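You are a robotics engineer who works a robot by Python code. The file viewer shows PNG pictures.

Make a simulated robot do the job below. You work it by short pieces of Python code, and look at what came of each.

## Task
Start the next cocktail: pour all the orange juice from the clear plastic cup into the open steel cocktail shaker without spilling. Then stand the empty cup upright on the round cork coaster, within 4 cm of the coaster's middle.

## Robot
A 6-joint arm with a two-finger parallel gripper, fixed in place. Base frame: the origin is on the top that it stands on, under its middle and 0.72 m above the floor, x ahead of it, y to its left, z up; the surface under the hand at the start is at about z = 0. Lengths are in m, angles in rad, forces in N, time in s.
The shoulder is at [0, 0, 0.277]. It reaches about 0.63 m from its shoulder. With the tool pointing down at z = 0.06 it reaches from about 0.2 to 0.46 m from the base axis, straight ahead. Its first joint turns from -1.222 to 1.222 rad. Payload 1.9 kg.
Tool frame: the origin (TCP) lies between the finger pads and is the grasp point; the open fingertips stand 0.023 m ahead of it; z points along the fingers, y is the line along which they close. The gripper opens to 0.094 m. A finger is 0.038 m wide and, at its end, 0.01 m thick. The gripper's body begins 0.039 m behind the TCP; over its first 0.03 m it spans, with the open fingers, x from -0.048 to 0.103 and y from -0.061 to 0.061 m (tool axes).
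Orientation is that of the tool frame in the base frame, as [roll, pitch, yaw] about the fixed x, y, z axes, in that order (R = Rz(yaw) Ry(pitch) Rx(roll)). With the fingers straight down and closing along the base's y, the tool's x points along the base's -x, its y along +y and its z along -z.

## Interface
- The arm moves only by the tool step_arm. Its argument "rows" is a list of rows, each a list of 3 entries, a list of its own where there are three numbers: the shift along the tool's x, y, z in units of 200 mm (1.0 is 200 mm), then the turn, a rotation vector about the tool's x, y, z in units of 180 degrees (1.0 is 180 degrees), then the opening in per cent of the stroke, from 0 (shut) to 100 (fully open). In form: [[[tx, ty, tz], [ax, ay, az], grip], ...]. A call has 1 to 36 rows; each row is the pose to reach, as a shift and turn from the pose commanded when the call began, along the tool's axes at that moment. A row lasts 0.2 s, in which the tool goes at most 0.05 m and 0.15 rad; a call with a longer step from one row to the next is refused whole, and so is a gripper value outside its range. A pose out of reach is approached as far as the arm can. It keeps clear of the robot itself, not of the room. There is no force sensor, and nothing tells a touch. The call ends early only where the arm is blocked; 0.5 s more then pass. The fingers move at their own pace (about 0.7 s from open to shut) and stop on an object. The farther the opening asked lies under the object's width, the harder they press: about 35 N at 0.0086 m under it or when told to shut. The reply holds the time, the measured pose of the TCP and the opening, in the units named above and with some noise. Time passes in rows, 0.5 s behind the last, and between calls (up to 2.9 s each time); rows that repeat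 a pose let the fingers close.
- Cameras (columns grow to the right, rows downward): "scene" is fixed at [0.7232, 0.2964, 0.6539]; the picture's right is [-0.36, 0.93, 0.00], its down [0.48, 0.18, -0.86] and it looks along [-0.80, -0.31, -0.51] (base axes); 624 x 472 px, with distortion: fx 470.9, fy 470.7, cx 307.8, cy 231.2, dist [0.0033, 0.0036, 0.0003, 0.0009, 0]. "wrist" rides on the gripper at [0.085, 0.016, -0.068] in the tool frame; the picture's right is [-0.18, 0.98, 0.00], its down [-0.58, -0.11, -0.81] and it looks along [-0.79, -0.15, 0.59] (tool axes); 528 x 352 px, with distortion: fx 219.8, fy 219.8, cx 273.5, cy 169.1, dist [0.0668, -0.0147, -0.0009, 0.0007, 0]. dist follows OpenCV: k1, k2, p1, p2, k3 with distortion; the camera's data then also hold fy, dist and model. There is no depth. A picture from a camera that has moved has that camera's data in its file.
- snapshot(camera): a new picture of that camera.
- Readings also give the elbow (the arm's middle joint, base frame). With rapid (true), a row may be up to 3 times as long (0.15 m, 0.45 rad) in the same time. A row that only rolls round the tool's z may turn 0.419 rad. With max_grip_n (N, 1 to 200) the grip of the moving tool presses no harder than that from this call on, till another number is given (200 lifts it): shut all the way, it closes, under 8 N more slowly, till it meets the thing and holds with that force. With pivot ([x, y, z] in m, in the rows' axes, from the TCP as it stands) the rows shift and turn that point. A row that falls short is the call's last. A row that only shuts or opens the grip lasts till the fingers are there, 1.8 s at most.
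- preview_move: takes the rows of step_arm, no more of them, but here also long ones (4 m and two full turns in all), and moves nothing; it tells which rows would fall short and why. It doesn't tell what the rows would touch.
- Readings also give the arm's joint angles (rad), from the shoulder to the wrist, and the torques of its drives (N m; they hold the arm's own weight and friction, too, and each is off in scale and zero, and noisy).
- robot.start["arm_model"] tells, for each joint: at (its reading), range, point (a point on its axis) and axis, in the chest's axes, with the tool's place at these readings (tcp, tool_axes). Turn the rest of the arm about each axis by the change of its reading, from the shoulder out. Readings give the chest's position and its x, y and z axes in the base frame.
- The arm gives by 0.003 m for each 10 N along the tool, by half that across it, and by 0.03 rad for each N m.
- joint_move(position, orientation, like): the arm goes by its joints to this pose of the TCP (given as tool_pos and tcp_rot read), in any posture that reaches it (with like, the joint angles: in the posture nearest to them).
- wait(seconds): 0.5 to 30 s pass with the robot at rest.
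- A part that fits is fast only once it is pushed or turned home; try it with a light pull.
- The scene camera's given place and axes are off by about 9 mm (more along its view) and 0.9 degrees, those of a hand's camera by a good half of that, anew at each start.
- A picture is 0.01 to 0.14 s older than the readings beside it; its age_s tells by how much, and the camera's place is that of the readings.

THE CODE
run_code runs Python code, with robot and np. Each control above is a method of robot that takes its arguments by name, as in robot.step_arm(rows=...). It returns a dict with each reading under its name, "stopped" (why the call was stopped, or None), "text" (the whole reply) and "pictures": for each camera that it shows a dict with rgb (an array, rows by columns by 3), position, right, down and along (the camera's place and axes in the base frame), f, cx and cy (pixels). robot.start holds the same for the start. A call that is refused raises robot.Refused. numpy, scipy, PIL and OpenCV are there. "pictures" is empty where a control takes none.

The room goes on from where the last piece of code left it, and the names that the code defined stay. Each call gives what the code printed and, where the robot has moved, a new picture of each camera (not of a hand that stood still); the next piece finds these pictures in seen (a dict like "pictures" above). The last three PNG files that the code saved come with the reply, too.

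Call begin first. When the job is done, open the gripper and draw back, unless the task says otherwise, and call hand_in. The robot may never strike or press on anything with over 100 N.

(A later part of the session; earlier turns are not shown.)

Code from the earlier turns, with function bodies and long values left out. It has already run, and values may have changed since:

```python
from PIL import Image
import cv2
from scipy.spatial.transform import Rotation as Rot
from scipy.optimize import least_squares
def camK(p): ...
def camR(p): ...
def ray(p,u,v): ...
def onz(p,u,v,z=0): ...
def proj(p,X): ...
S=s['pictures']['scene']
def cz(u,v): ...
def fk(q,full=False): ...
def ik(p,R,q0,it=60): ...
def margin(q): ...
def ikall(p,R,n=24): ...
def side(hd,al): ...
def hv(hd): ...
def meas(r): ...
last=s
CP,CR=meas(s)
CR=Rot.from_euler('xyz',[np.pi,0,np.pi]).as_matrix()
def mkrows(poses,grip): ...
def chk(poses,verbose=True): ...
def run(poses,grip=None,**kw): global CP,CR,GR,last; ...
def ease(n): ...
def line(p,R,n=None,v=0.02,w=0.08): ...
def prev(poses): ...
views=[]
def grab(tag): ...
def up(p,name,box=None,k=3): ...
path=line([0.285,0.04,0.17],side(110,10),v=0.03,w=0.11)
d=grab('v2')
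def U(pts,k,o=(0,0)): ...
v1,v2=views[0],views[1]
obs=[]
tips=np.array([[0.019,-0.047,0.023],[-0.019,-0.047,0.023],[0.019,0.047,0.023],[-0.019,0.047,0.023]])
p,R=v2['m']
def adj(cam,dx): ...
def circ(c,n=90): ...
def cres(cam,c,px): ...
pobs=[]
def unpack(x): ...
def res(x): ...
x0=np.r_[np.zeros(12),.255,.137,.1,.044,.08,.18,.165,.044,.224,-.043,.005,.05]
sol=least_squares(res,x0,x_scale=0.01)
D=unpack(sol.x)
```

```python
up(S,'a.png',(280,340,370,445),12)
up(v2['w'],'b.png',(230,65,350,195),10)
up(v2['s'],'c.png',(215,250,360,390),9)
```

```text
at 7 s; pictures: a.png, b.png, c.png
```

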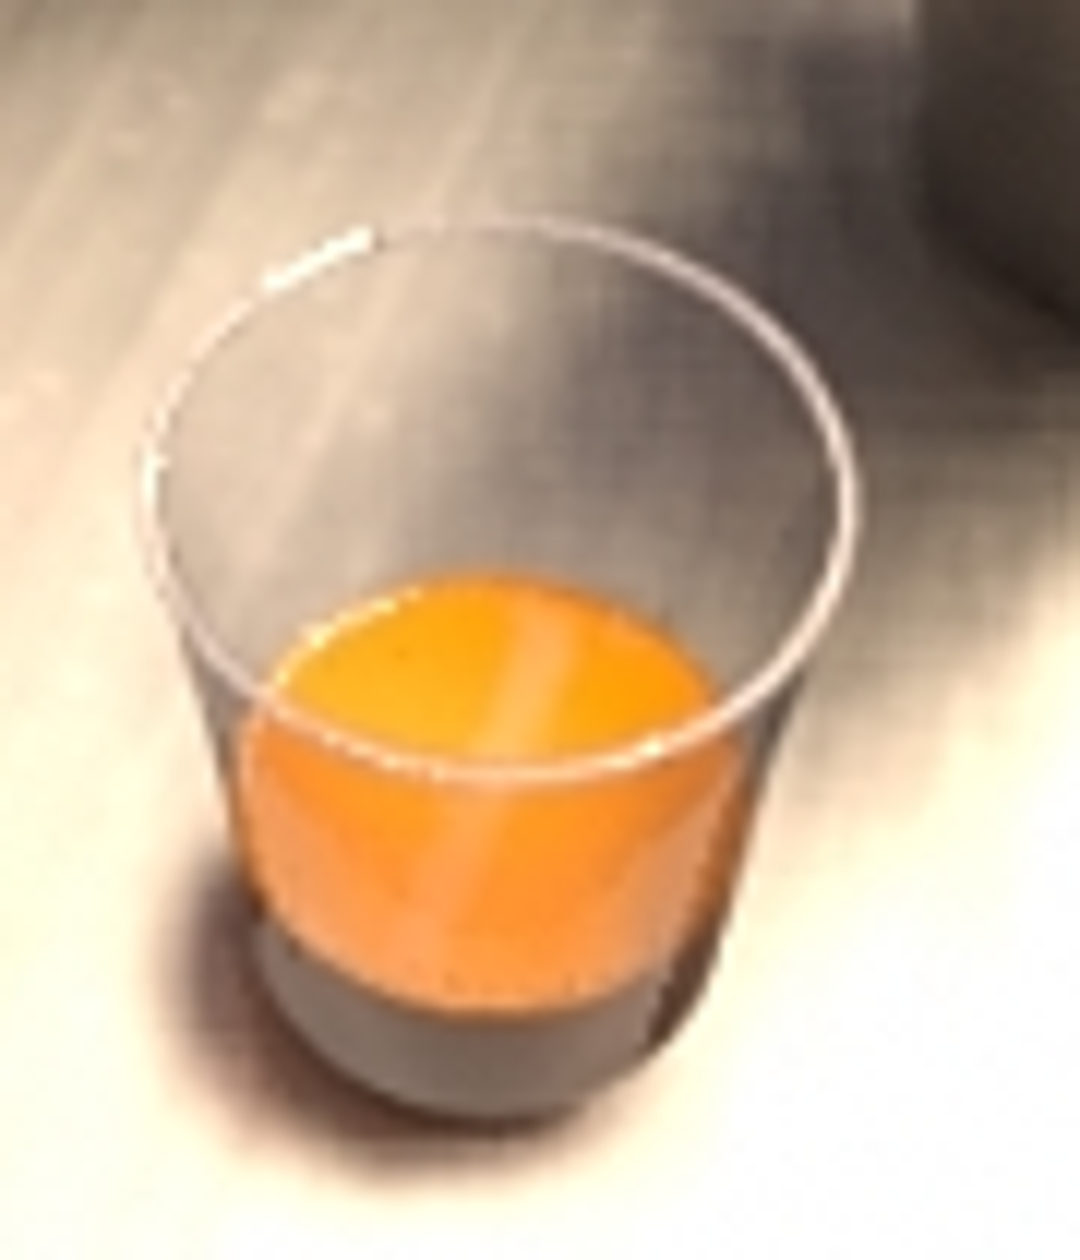

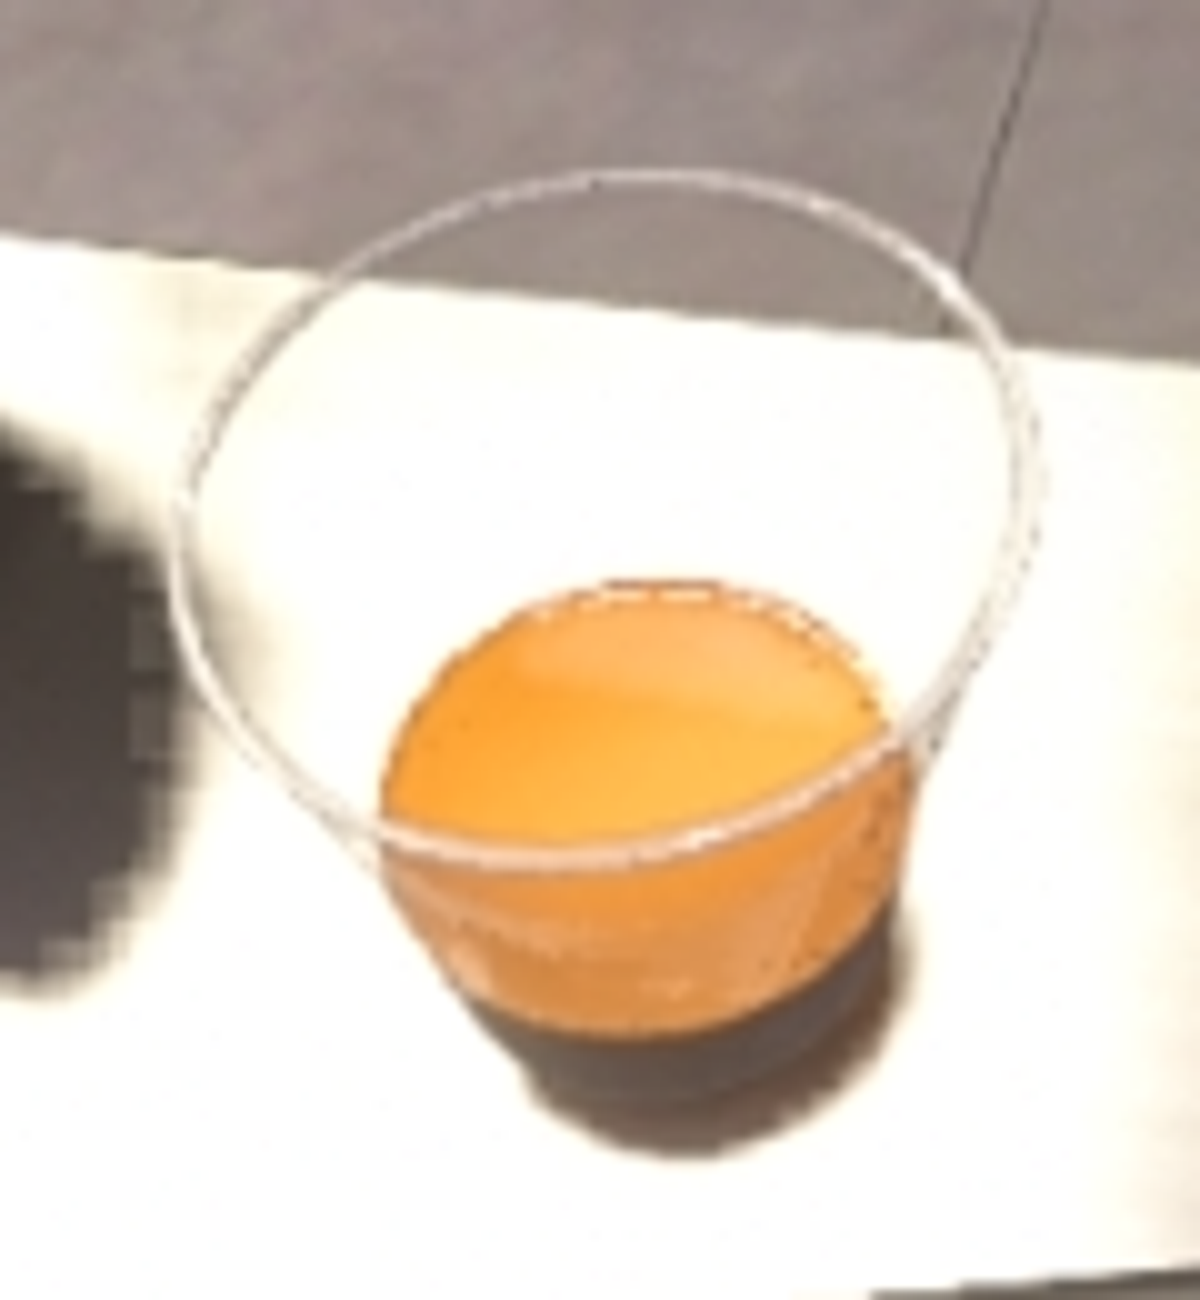

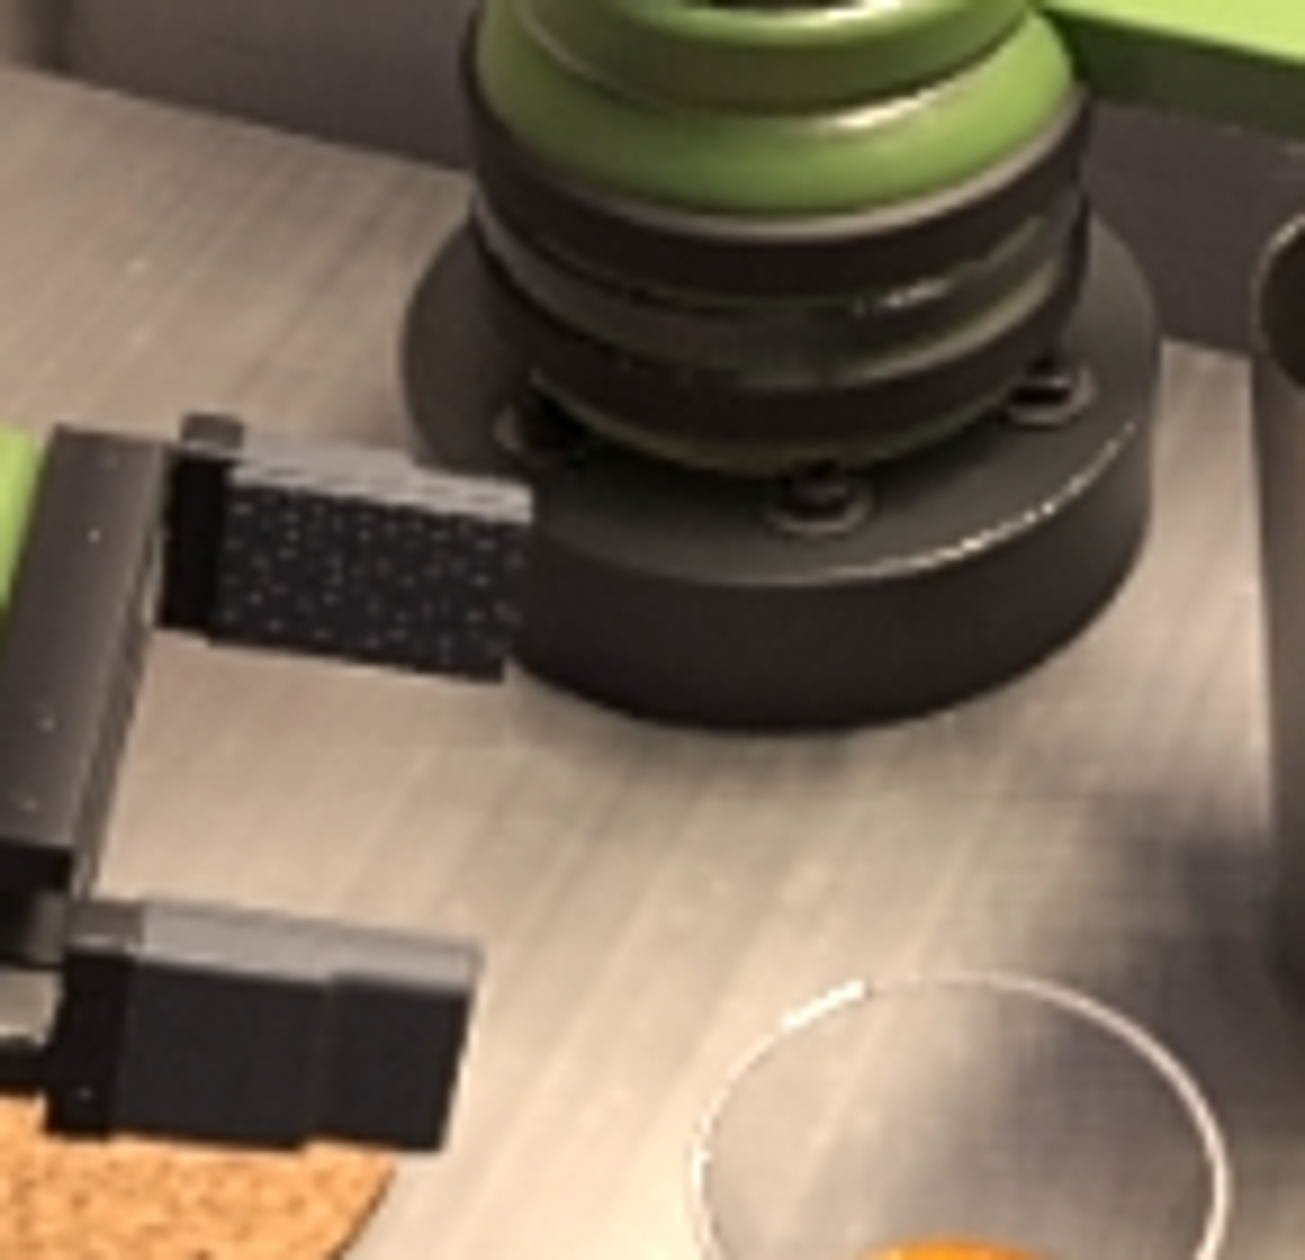

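```python
obs[0]=(S,'s','cup',U([(150,480),(849,500),(500,222),(510,776),(310,258),(700,277),(260,697),(740,707),(820,400),(650,750),(185,612)],12,(280,340)))
obs[3]=(v2['w'],'w','cup',U([(660,176),(180,560),(1027,460),(550,860),(370,255),(950,285),(230,725),(900,735),(700,837),(820,205)],10,(230,65)))
obs=obs[:6]
obs.append((S,'s','cupb',U([(490,1118),(380,1090),(290,1010),(600,1090),(690,1000)],12,(280,340))))
obs.append((S,'s','jt',U([(490,570),(350,610),(640,615),(238,770),(748,780)],12,(280,340))))
obs.append((v2['w'],'w','jt',U([(660,578),(480,630),(830,630),(382,790),(915,770)],10,(230,65))))
obs.append((S,'s','jb',U([(490,1018),(350,980),(630,980),(280,920)],12,(280,340))))
obs.append((v2['w'],'w','jb',U([(630,1038),(500,1010),(780,1000),(870,925)],10,(230,65))))
obs.append((v2['w'],'w','cupb',U([(670,1105),(780,1075),(860,1010)],10,(230,65))))
obs.append((v2['s'],'s','base',U([(790,733),(620,705),(520,660),(960,703),(1080,640),(1140,560)],9,(215,250))))
obs.append((S,'s','base',U([(655,335),(690,370)],4,(100,230))))
obs.append((v2['s'],'s','baset',U([(402,350),(1160,340),(790,582),(970,545),(1070,490),(1130,425),(440,245),(1120,245),(620,560)],9,(215,250))))
obs.append((S,'s','shb',U([(1095,547),(1050,532),(1140,530)],4,(100,230))))
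obs.append((v2['w'],'w','shb',U([(625,381),(660,368),(678,345),(595,375)],3)))
obs.append((v1['w'],'w','shb',U([(715,382),(742,370),(754,348)],3)))
p,R=v2['m']
pobs=[(v2['s'],'s',p+np.array([[0.019,-0.047,0.023],[-0.019,-0.047,0.023],[0.019,0.047,0.023],[-0.019,0.057,0.023]])@R.T,U([(530,520),(503,682),(481,942),(440,1152)],9,(215,250)),1.0),
      (v2['w'],'w',p+tips@R.T,U([(540,337),(626,466),(1108,245),(1077,408)],3),3.0)]
def unpack(x):
    D=dict(s=x[:6],w=x[6:12],cup=x[12:16],shk=x[16:20],coa=x[20:24])
    D['cupb']=np.r_[x[12:14],0,x[24]]; D['jt']=np.r_[x[12:14],x[25:27]]; D['jb']=np.r_[x[12:14],x[27:29]]
    D['base']=np.r_[0,0,0,x[29]]; D['baset']=np.r_[0,0,x[30],x[29]]; D['shb']=np.r_[x[16:18],0,x[31]]
    return D
x0=np.r_[sol.x[:24],0.028,0.04,0.033,0.012,0.028,0.08,0.04,0.03]
sol=least_squares(res,x0,x_scale=0.01,loss='soft_l1'); D=unpack(sol.x)
for k,v in D.items(): print(k,v)
print(sol.cost); print(np.sqrt(np.diag(np.linalg.inv(sol.jac.T@sol.jac))))
for cam,k,n,px in obs: print(k,n,np.round(cres(adj(cam,D[k]),D[n],px),1))
for cam,k,X,px,sg in pobs: print(k,(proj(adj(cam,D[k]),X)-px).round(1).tolist())
def overlay(cam,k,name,curves,box=None,sc=3):
    im=Image.fromarray(cam['rgb']); box=box or (0,0,im.width,im.height); im=im.crop(box)
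    a=np.array(im.resize((im.width*sc,im.height*sc),Image.BICUBIC)); c=adj(cam,D[k])
    for X in curves:
        for u in (proj(c,X)+.5-box[:2])*sc:
            if np.all(np.abs(u)<1e4): cv2.circle(a,(int(u[0]),int(u[1])),1,(0,90,255),-1)
    Image.fromarray(a).save(name)
cs=[circ(D[n],48) for n in ('cup','cupb','jt','shk','shb','coa','base','baset')]
overlay(v2['s'],'s','a.png',cs,(120,230,440,450),4); overlay(v2['w'],'w','b.png',cs,(0,0,528,260))
```

```text
s [-0.0026 -0.003  -0.0002  0.0112  0.0012  0.0053]
w [-0.0011  0.0027  0.0018 -0.0055  0.0026  0.0024]
cup [0.2508 0.1337 0.0833 0.0445]
shk [0.0902 0.1793 0.1639 0.0437]
coa [ 0.234  -0.0401  0.005   0.0494]
cupb [0.2508 0.1337 0.     0.0321]
jt [0.2508 0.1337 0.0259 0.0341]
jb [0.2508 0.1337 0.0227 0.0338]
base [0.     0.     0.     0.0874]
baset [0.     0.     0.0439 0.0874]
shb [0.0902 0.1793 0.     0.0296]
19.654062420723424
[0.0026 0.003  0.0037 0.0033 0.0027 0.005  0.001  0.001  0.0012 0.0039
 0.0036 0.0051 0.001  0.0009 0.001  0.0004 0.0013 0.0009 0.001  0.0003
 0.002  0.0016 0.002  0.0006 0.0009 0.0017 0.0006 0.0029 0.0014 0.0006
 0.0012 0.001 ]
s cup [ 0.1  0.1 -0.1  0.2  0.2 -0.1  0.3  0.3 -0.1  0.   0.1]
s shk [-0.1  0.3  0.3  0.  -0.3  0.  -0.2  0. ]
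s coa [-0.1  0.1  0.2  0.1  0.4 -0.7 -0.2  0.1]
w cup [ 0.  -0.4 -0.2 -0.3  0.2  0.1  0.1  0.1 -0.5 -0.1]
w shk [ 0.5  0.6  0.1 -0.2 -0.1  0.2  0.4  0.1]
w shk [-0.2 -0.2  0.5 -1.2 -0.3  0.2 -1.7 -1. ]
s cupb [ 0.2 -0.1 -0.5 -0.3 -1. ]
s jt [ 0.3 -0.3  0.1 -0.2  0.2]
w jt [-0.3  0.6 -0.5  0.1  0.1]
s jb [ 0.2  0.2 -0.3  0.2]
w jb [-0.2  0.1 -0.2  0.1]
w cupb [0.2 0.3 0.5]
s base [ 0.2 -0.2 -0.   0.3  0.7  0.5]
s base [-0.3 -0.6]
s baset [ 0.3  0.1  0.3 -0.2 -0.4 -0.5  0.1 -0.4  0.3]
s shb [ 0.   0.1 -0.9]
w shb [-0.   0.2 -0.3  0. ]
w shb [ 0.5  0.5 -0.2]
s [[0.0, 0.0], [-0.4, 0.4], [-0.2, -0.7], [-0.1, 0.9]]
w [[-0.4, -1.9], [1.5, 1.3], [-0.6, -1.6], [-0.8, 2.5]]
at 7 s; pictures: a.png, b.png
```

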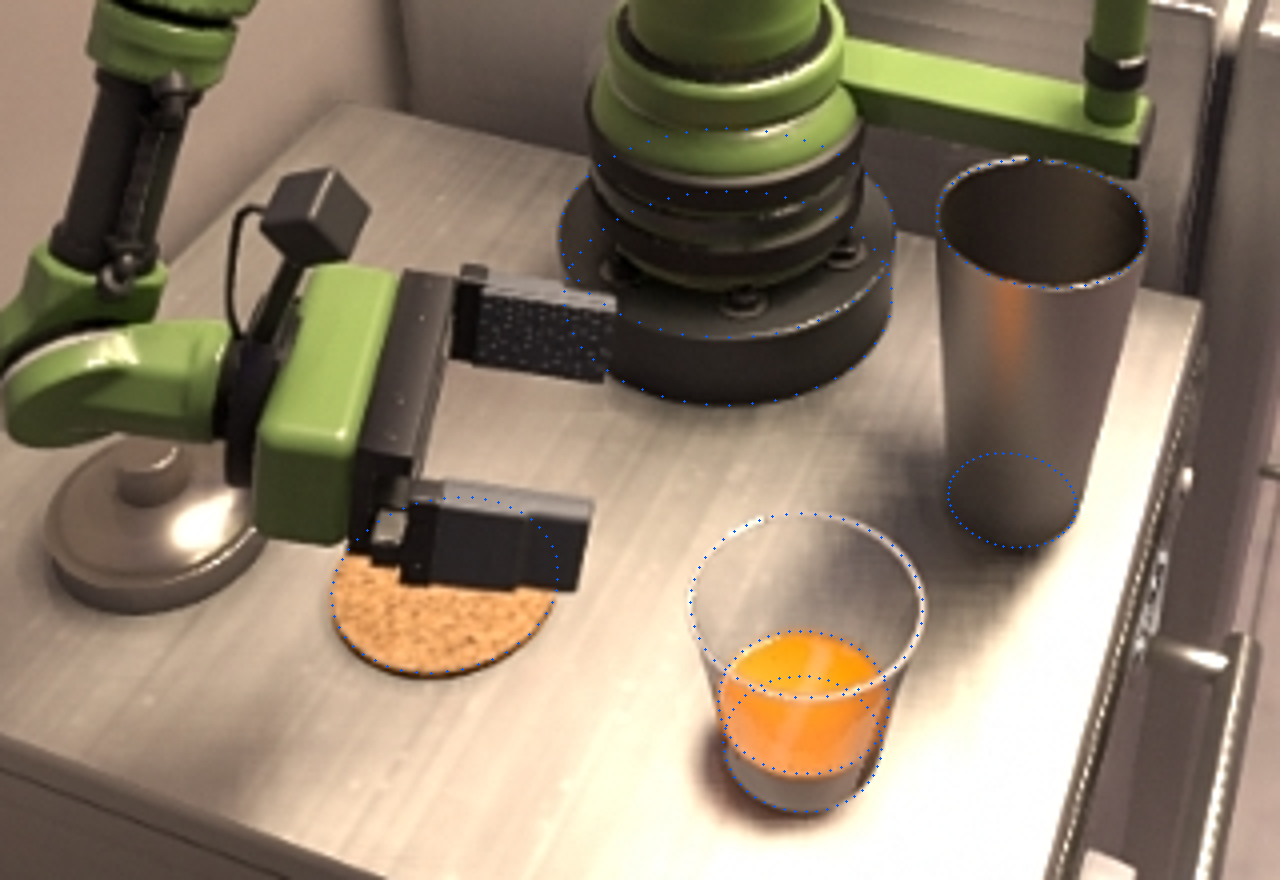

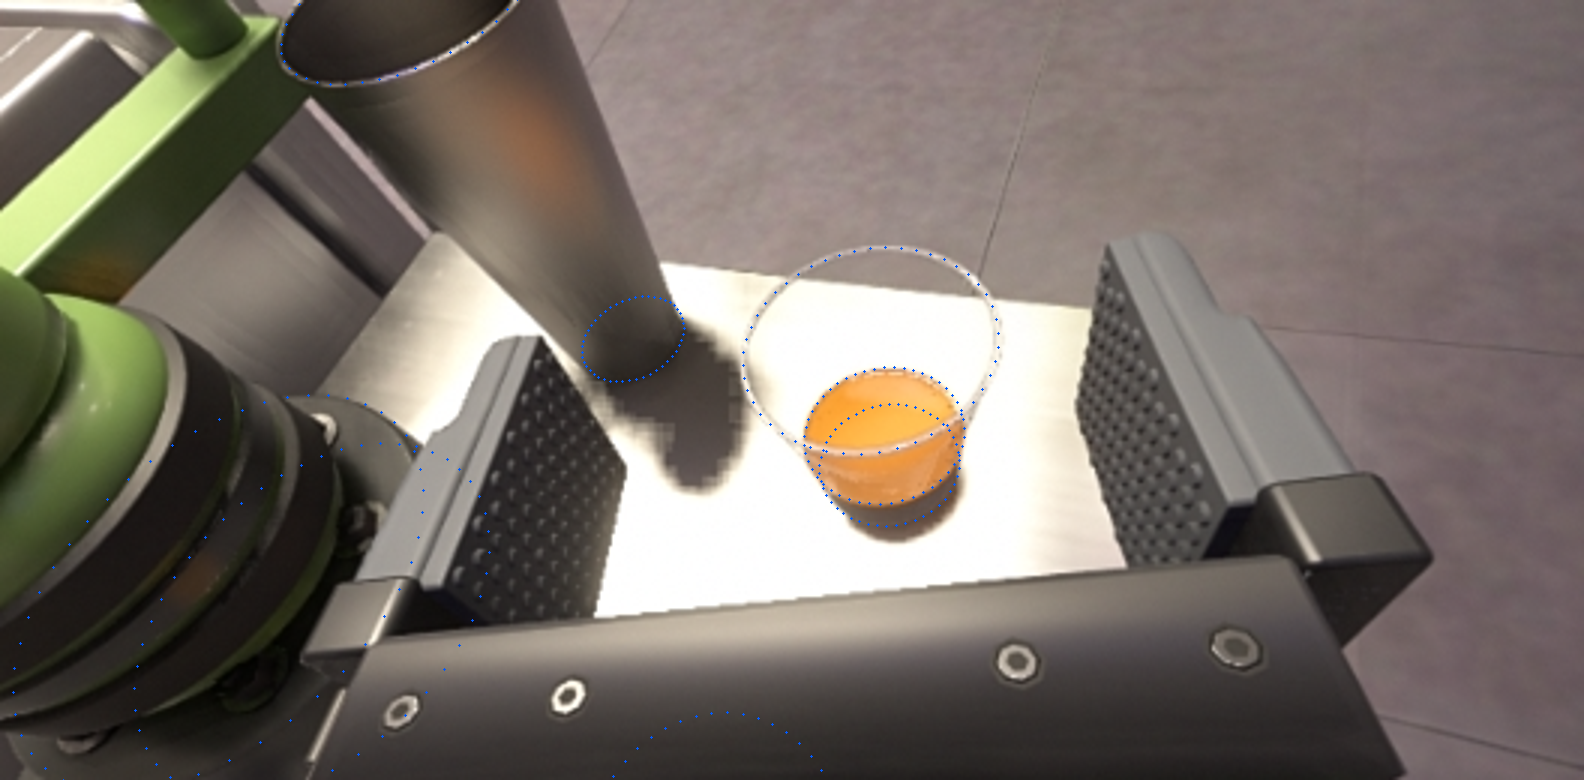

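```python
cup=np.r_[D['cup'][:2],0]; shk=D['shk'][:3].copy(); coa=D['coa'][:3].copy()
HG=112; AL=12
path=line(cup-0.075*hv(HG)+[0,0,0.075],side(HG,AL),v=0.015)
chk(path); r=run(path)
d=grab('v3')
overlay(d['s'],'s','a.png',cs,(100,200,440,470),4); overlay(d['w'],'w','b.png',cs,(0,0,528,260))
```

```text
rows 11 margin 0.64 max dq 0.04 end q [ 0.2514  1.4215  0.      1.3676  0.2869  1.9183 -0.3379]
t 9.5 stopped None pos [0.2798 0.0641 0.0755] err [ 0.0009 -0.      0.0005] roterr [ 0.0024  0.0011 -0.0032] gap 0.0943 
  q [0.253, 1.421, 0.0, 1.367, 0.288, 1.922, -0.337] tau [-0.75, -6.67, -0.11, -1.39, 0.32, 0.71, 0.04]
at 9 s; pictures: scene, wrist, a.png, b.png
```

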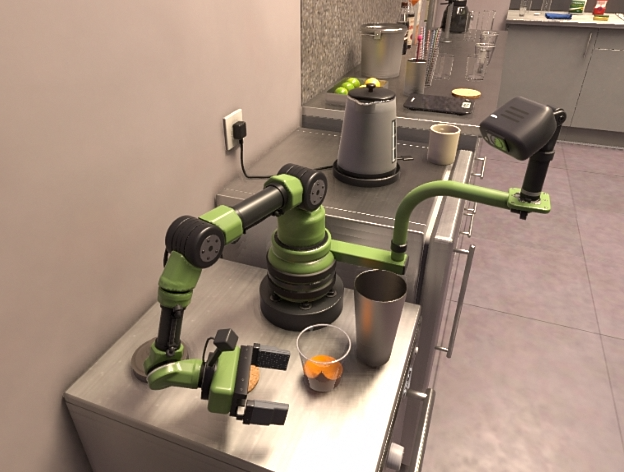

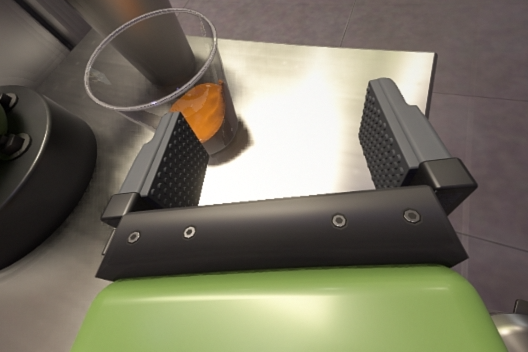

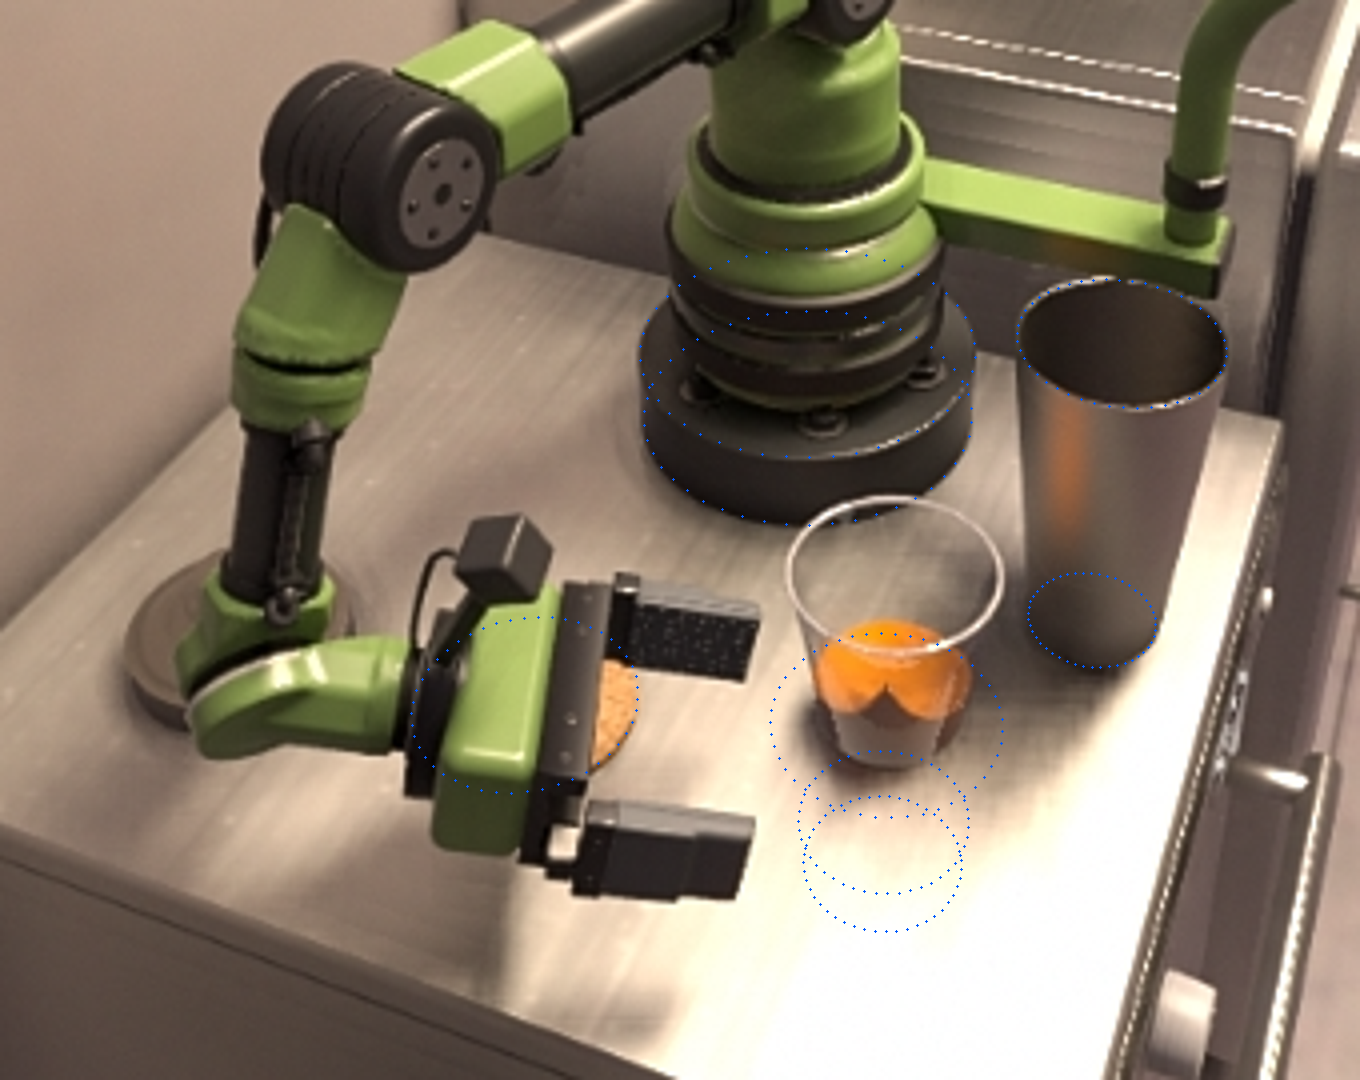

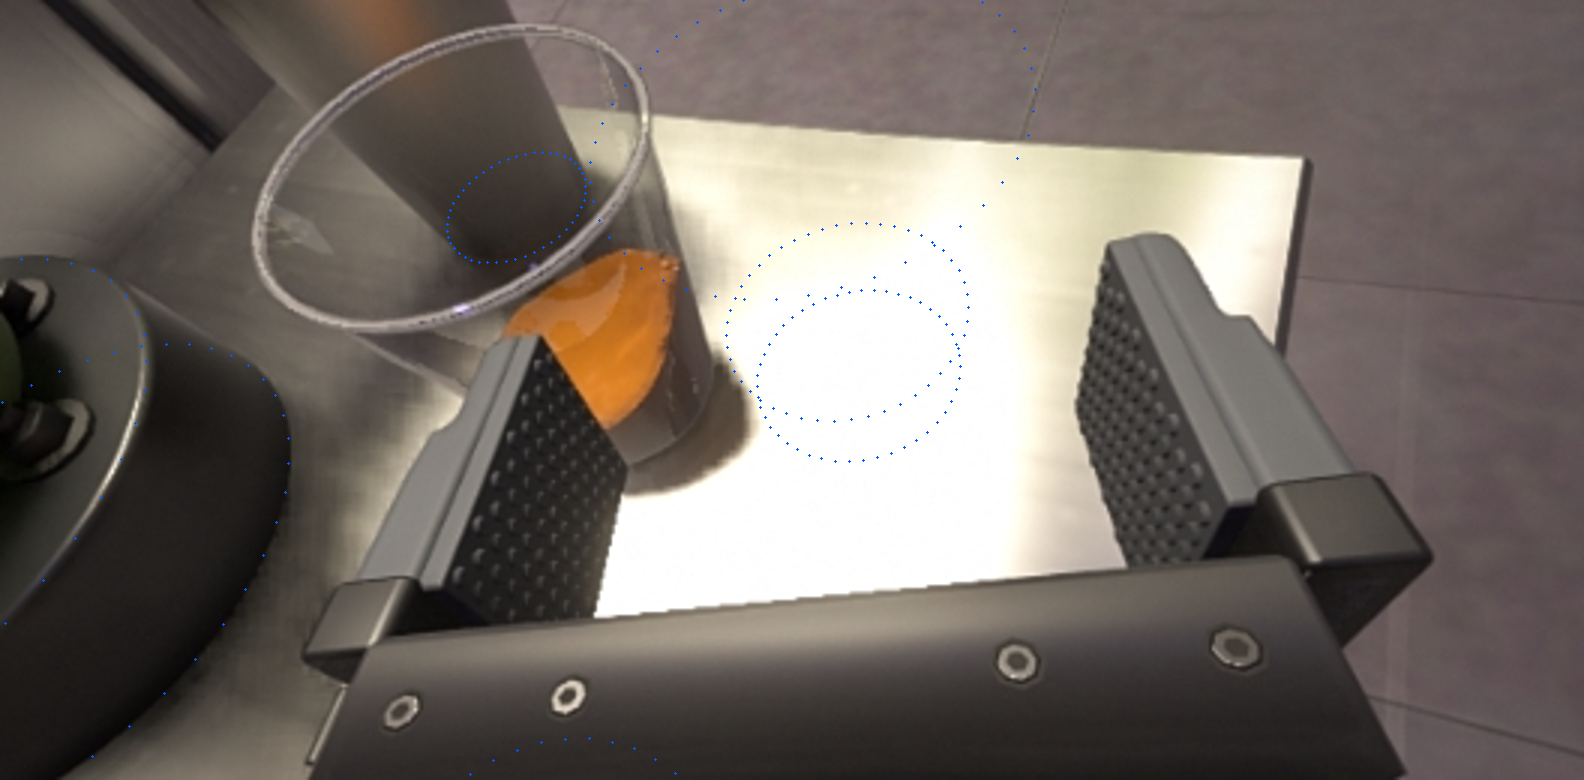

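```python
last=robot.wait(seconds=3)
d=grab('v4')
up(d['s'],'a.png',(240,290,420,450),8); up(d['w'],'b.png',(60,0,300,180),6)
print(last['text'])
```

```text
time: 14.5
tool_pos: [0.2798, 0.0641, 0.0755]
tcp_rot: [-3.141, -1.362, 1.951]
finger_gap: 0.0943
joint angles: [0.253, 1.421, 0.0, 1.367, 0.288, 1.92, -0.337]
joint torques: [-0.46, -7.33, -0.09, -1.06, 0.24, 0.81, -0.01]
elbow: [0.2496, -0.067, 0.2954]
chest position: [0.0017, 0.0003, 0.2761]
chest axes: [[1.0, 0.0, 0.0], [0.0, 1.0, 0.0], [0.0, 0.0, 1.0]]
at 14 s; pictures: scene, wrist, a.png, b.png
```

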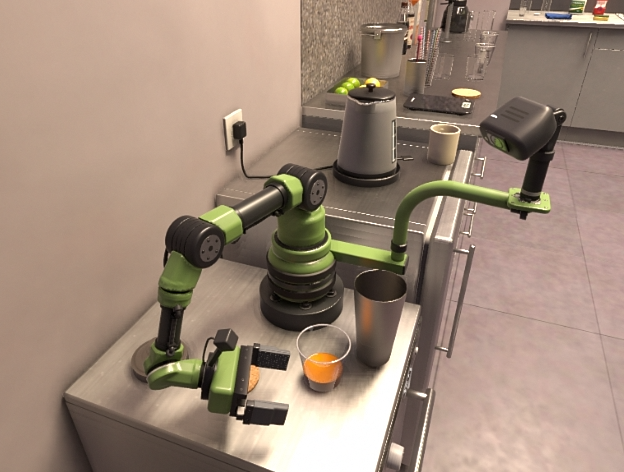

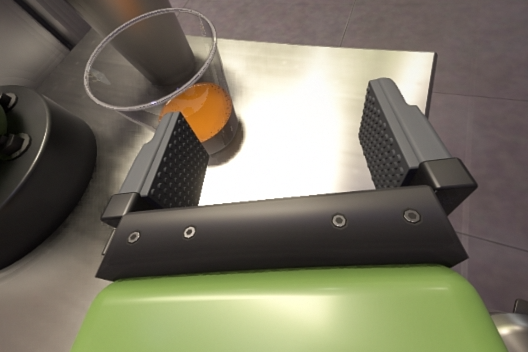

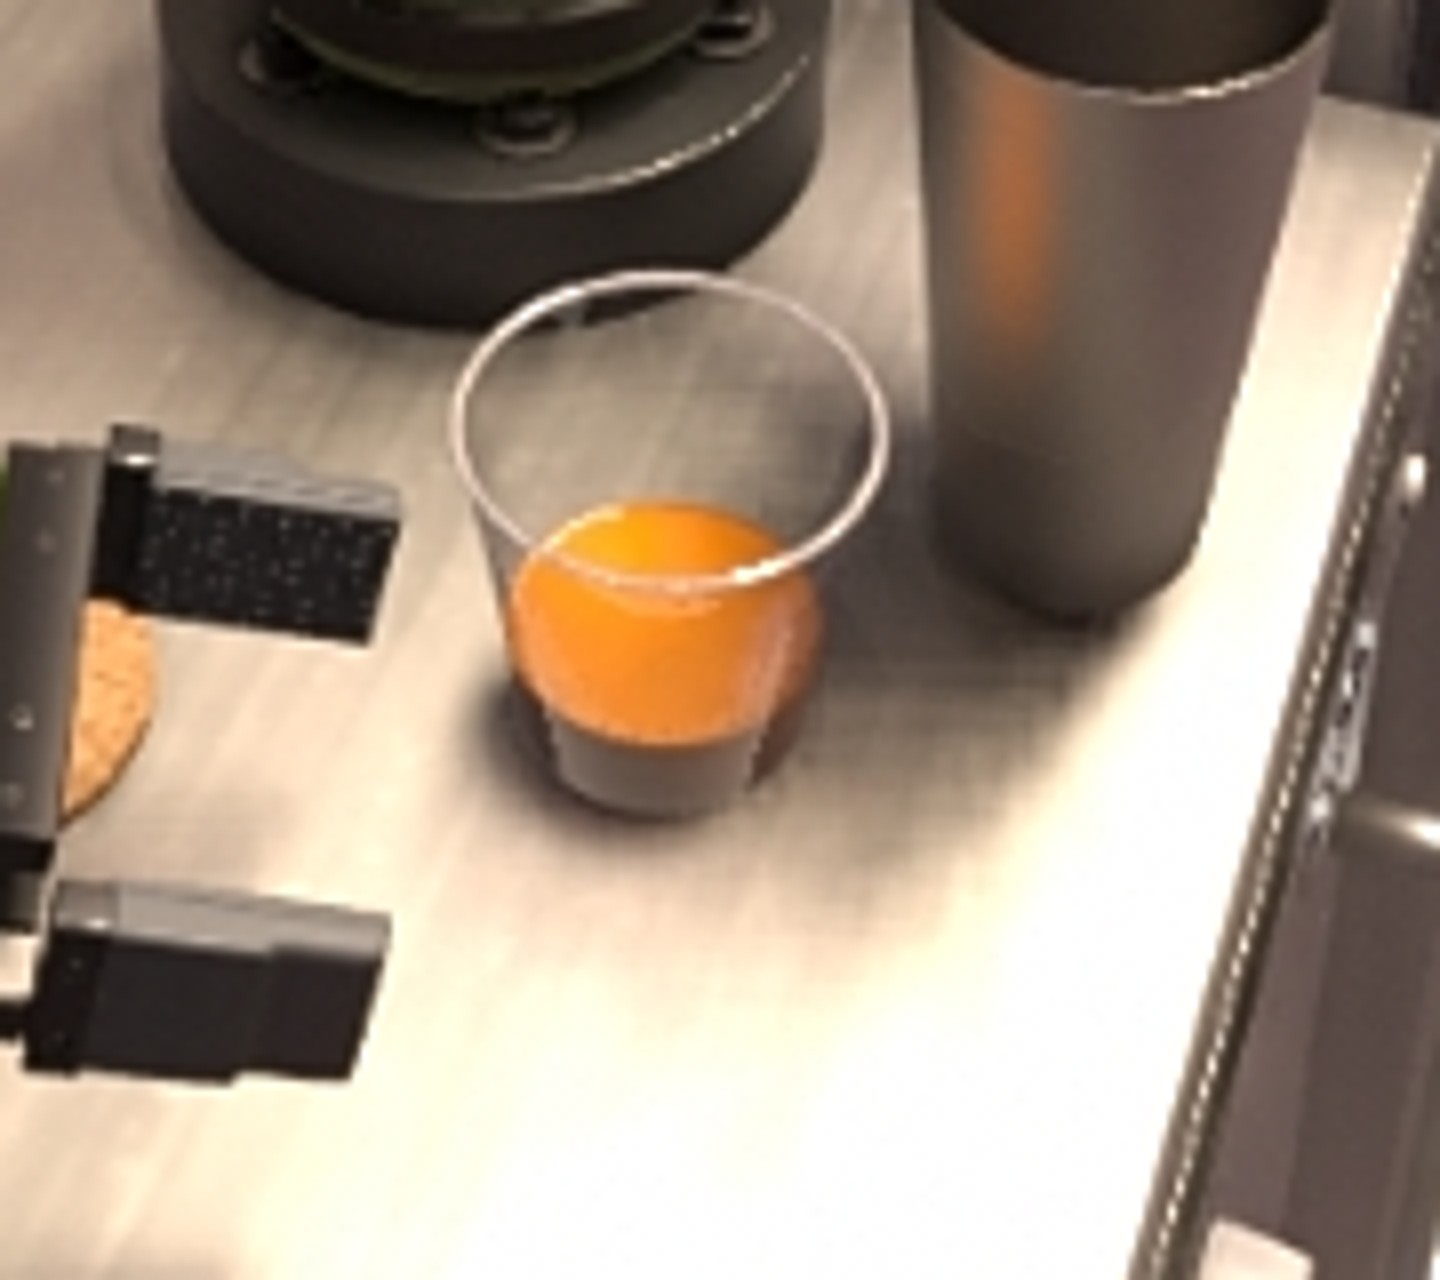

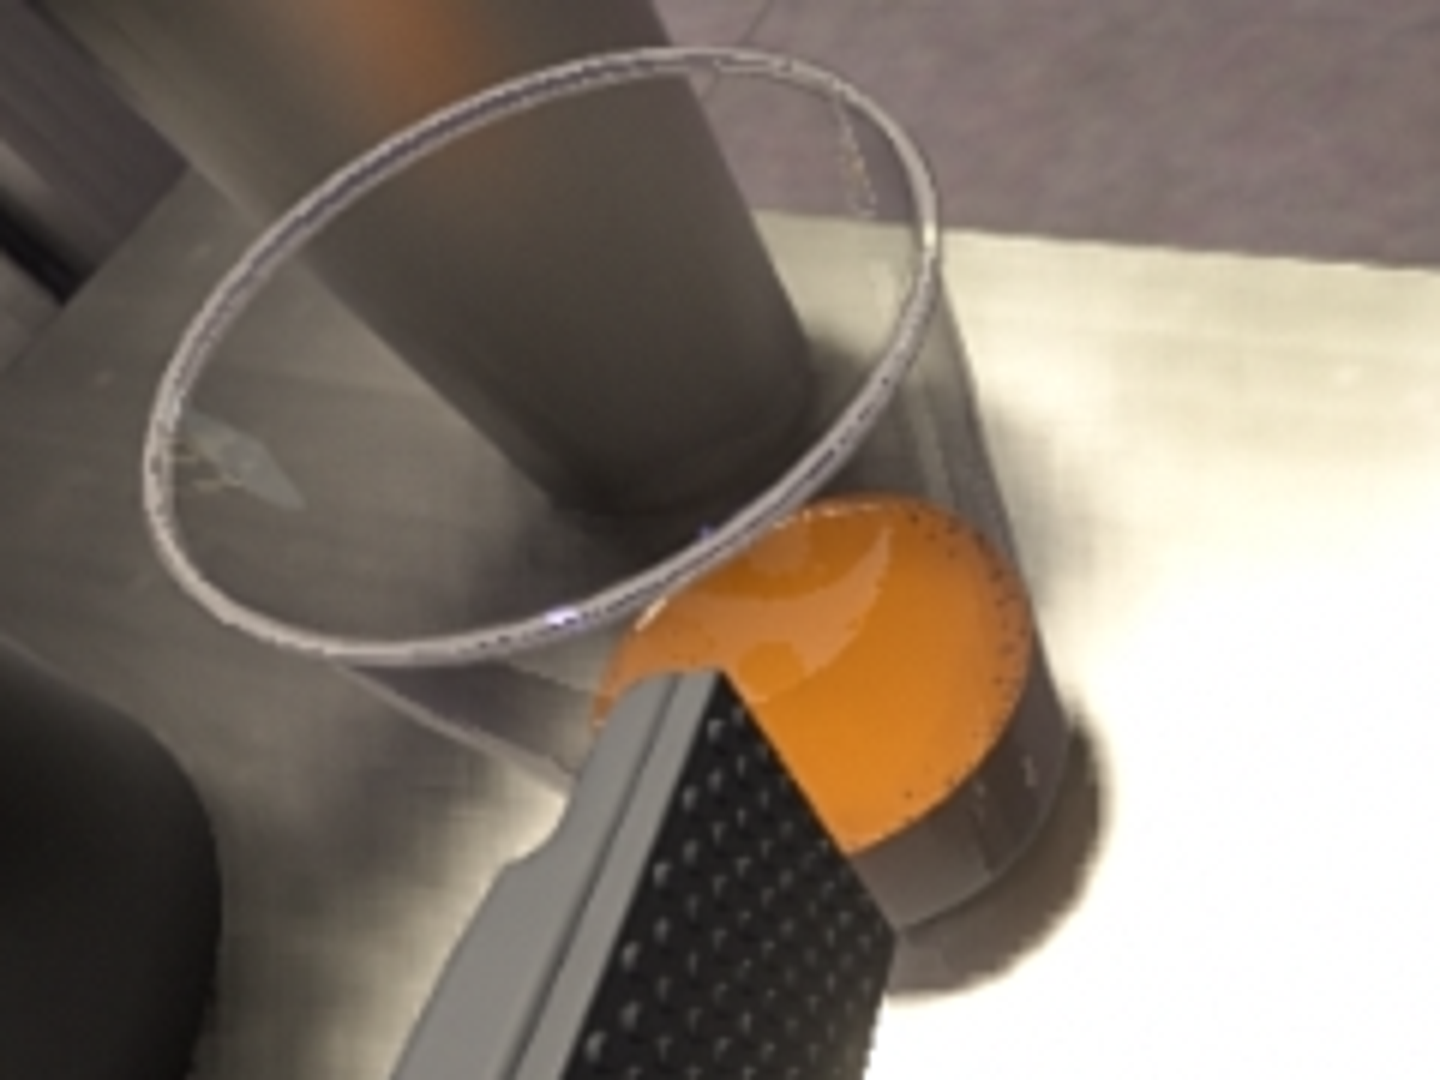

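```python
v4=views[-1]
o2=[(v4['s'],'s',U([(456,415),(882,435),(660,274),(670,585),(560,297),(800,315),(530,545),(800,560),(745,576)],8,(240,290))),
    (v4['w'],'w',U([(690,57),(153,480),(930,235),(390,655),(560,617),(450,118),(260,270),(850,95),(850,425),(720,535),(210,600)],6,(60,0)))]
def fitc(o2,c0):
    f=lambda c: np.concatenate([cres(adj(cam,D[k]),c,px) for cam,k,px in o2])
    so=least_squares(f,c0,x_scale=0.01); return so.x,np.round(so.fun,1)
print(fitc(o2,[0.18,0.11,0.083,0.0445]))
for o in o2:
    f=lambda c: cres(adj(o[0],D[o[1]]),np.r_[c,0.0833,0.0445],o[2]); so=least_squares(f,[0.18,0.11],x_scale=.01); print(o[1],so.x,np.round(so.fun,1))
```

```text
(array([0.1767, 0.1108, 0.084 , 0.0441]), array([ 0.6,  0.1,  0.9, -0.3,  0.5,  0.2,  0. ,  0.2, -0.4, -0.2,  0.3,
        0.8,  0.3, -0.8,  0.3, -1.2, -0.3,  0.4, -0.9, -0. ]))
s [0.1753 0.1101] [ 0.2  0.1  0.5 -0.1  0.  -0.1  0.1  0.5 -0.1]
w [0.1756 0.1116] [-0.4  0.3  0.5  0.3 -0.8  0.2 -1.3 -0.5  0.3 -0.9  0. ]
at 14 s; pictures: none, as the robot has not moved
```

```python
cup=np.array([0.1758,0.111,0]); HG=115
def cupcs(c): return [circ([c[0],c[1],c[2]+0.0835,0.0443],48),circ([c[0],c[1],c[2],0.0315],48)]
cs=cupcs(cup)+[circ(D[n],48) for n in ('shk','shb','coa')]
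path=line(cup-0.085*hv(HG)+[0,0,0.065],side(HG,AL),v=0.012)
chk(path); r=run(path)
d=grab('v5')
overlay(d['s'],'s','a.png',cs,(100,200,440,470),4); overlay(d['w'],'w','b.png',cs,(0,0,528,260))
```

```text
rows 10 margin 0.64 max dq 0.04 end q [ 0.386   1.3934  0.      1.6444  0.2064  1.7282 -0.4587]
t 16.8 stopped None pos [0.2111 0.0344 0.0647] err [-0.0006  0.0004 -0.0003] roterr [ 0.0028 -0.002  -0.0044] gap 0.0943 
  q [0.389, 1.393, 0.0, 1.649, 0.209, 1.724, -0.463] tau [0.18, -5.92, -0.12, -0.05, -0.05, 0.68, -0.02]
at 17 s; pictures: scene, wrist, a.png, b.png
```

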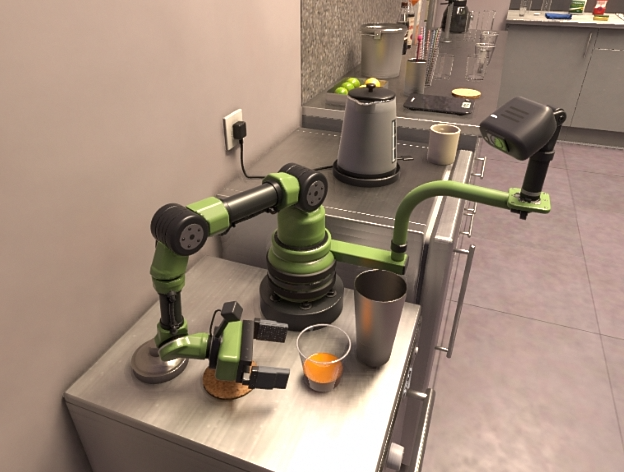

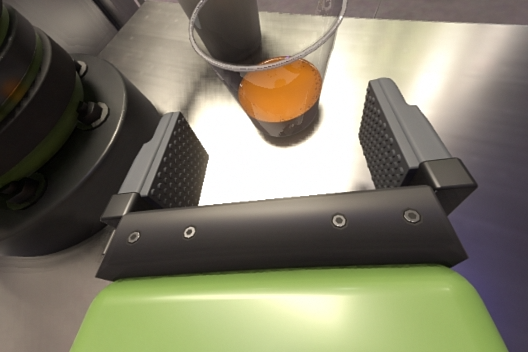

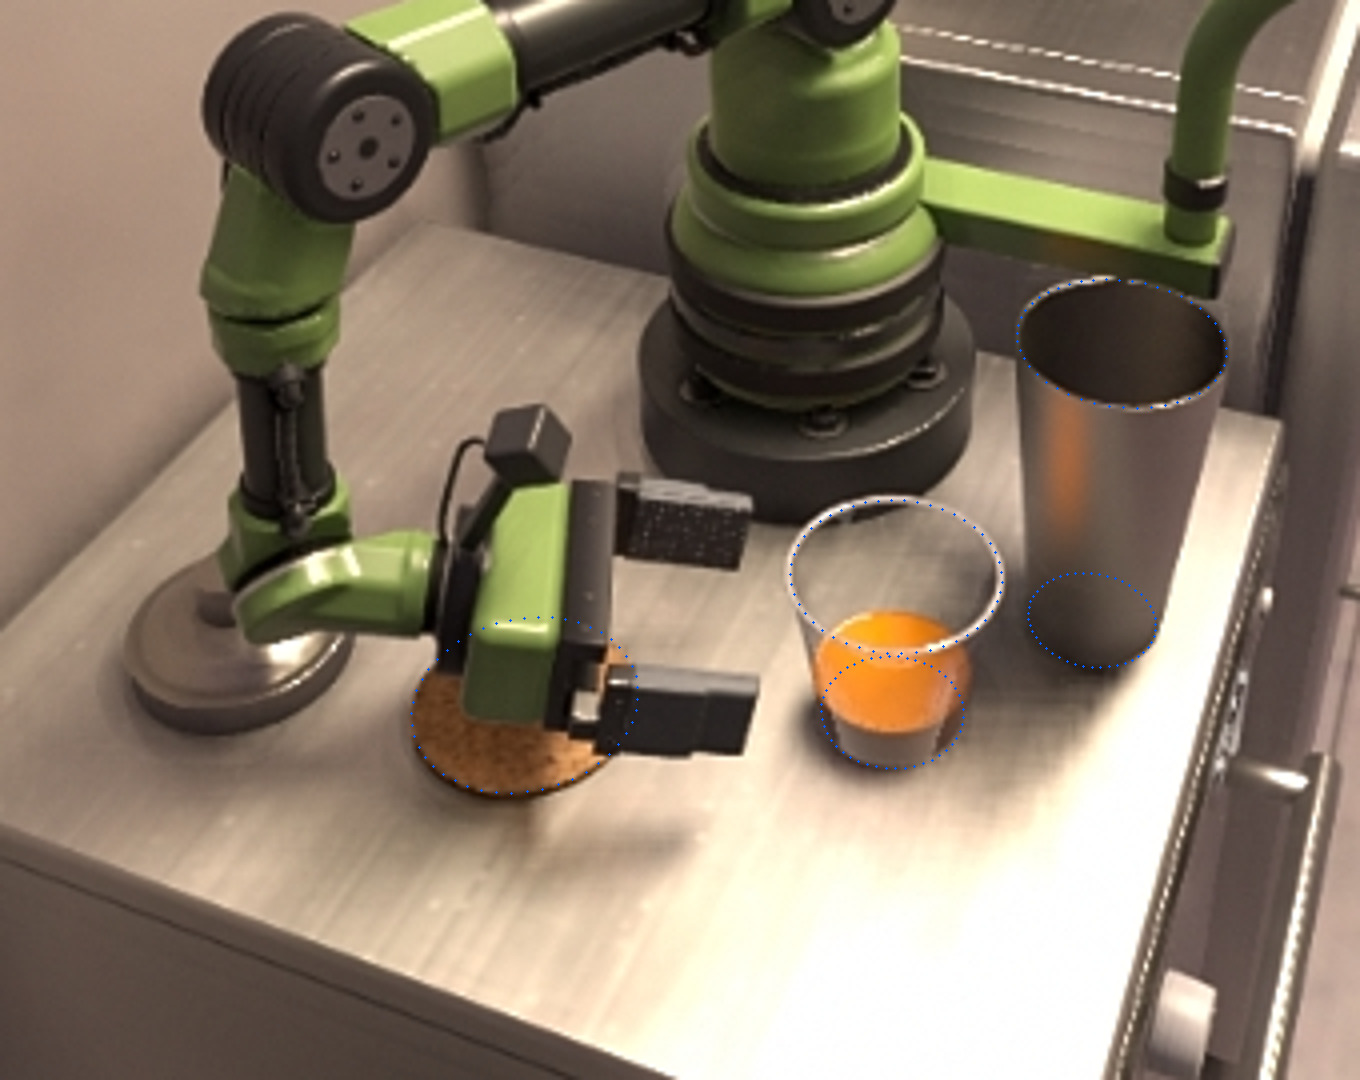

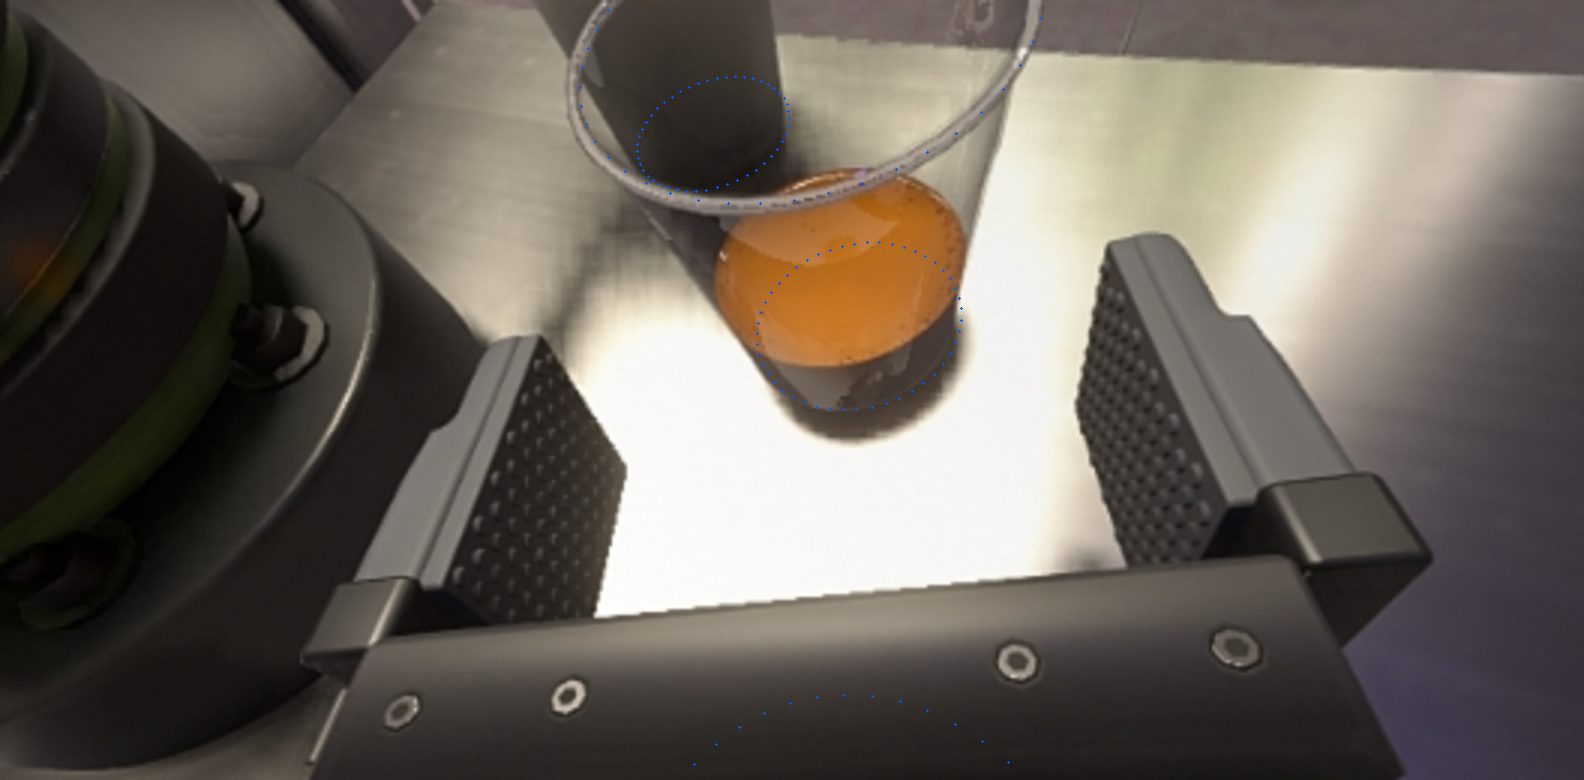

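```python
path=line(cup-0.045*hv(HG)+[0,0,0.051],side(HG,AL),v=0.008)
chk(path); r=run(path)
d=grab('v6')
overlay(d['s'],'s','a.png',cs,(150,270,420,430),5); overlay(d['w'],'w','b.png',cs,(0,0,528,260))
```

```text
rows 9 margin 0.63 max dq 0.03 end q [ 0.287   1.4306  0.      1.7491  0.3807  1.5943 -0.5026]
t 18.9 stopped None pos [0.194  0.07   0.0512] err [-0.0008 -0.0002  0.0002] roterr [ 0.0002 -0.0035 -0.0044] gap 0.0943 
  q [0.291, 1.429, 0.0, 1.756, 0.382, 1.592, -0.508] tau [-0.74, -5.97, -0.02, 0.32, 0.04, 0.65, -0.03]
at 19 s; pictures: scene, wrist, a.png, b.png
```

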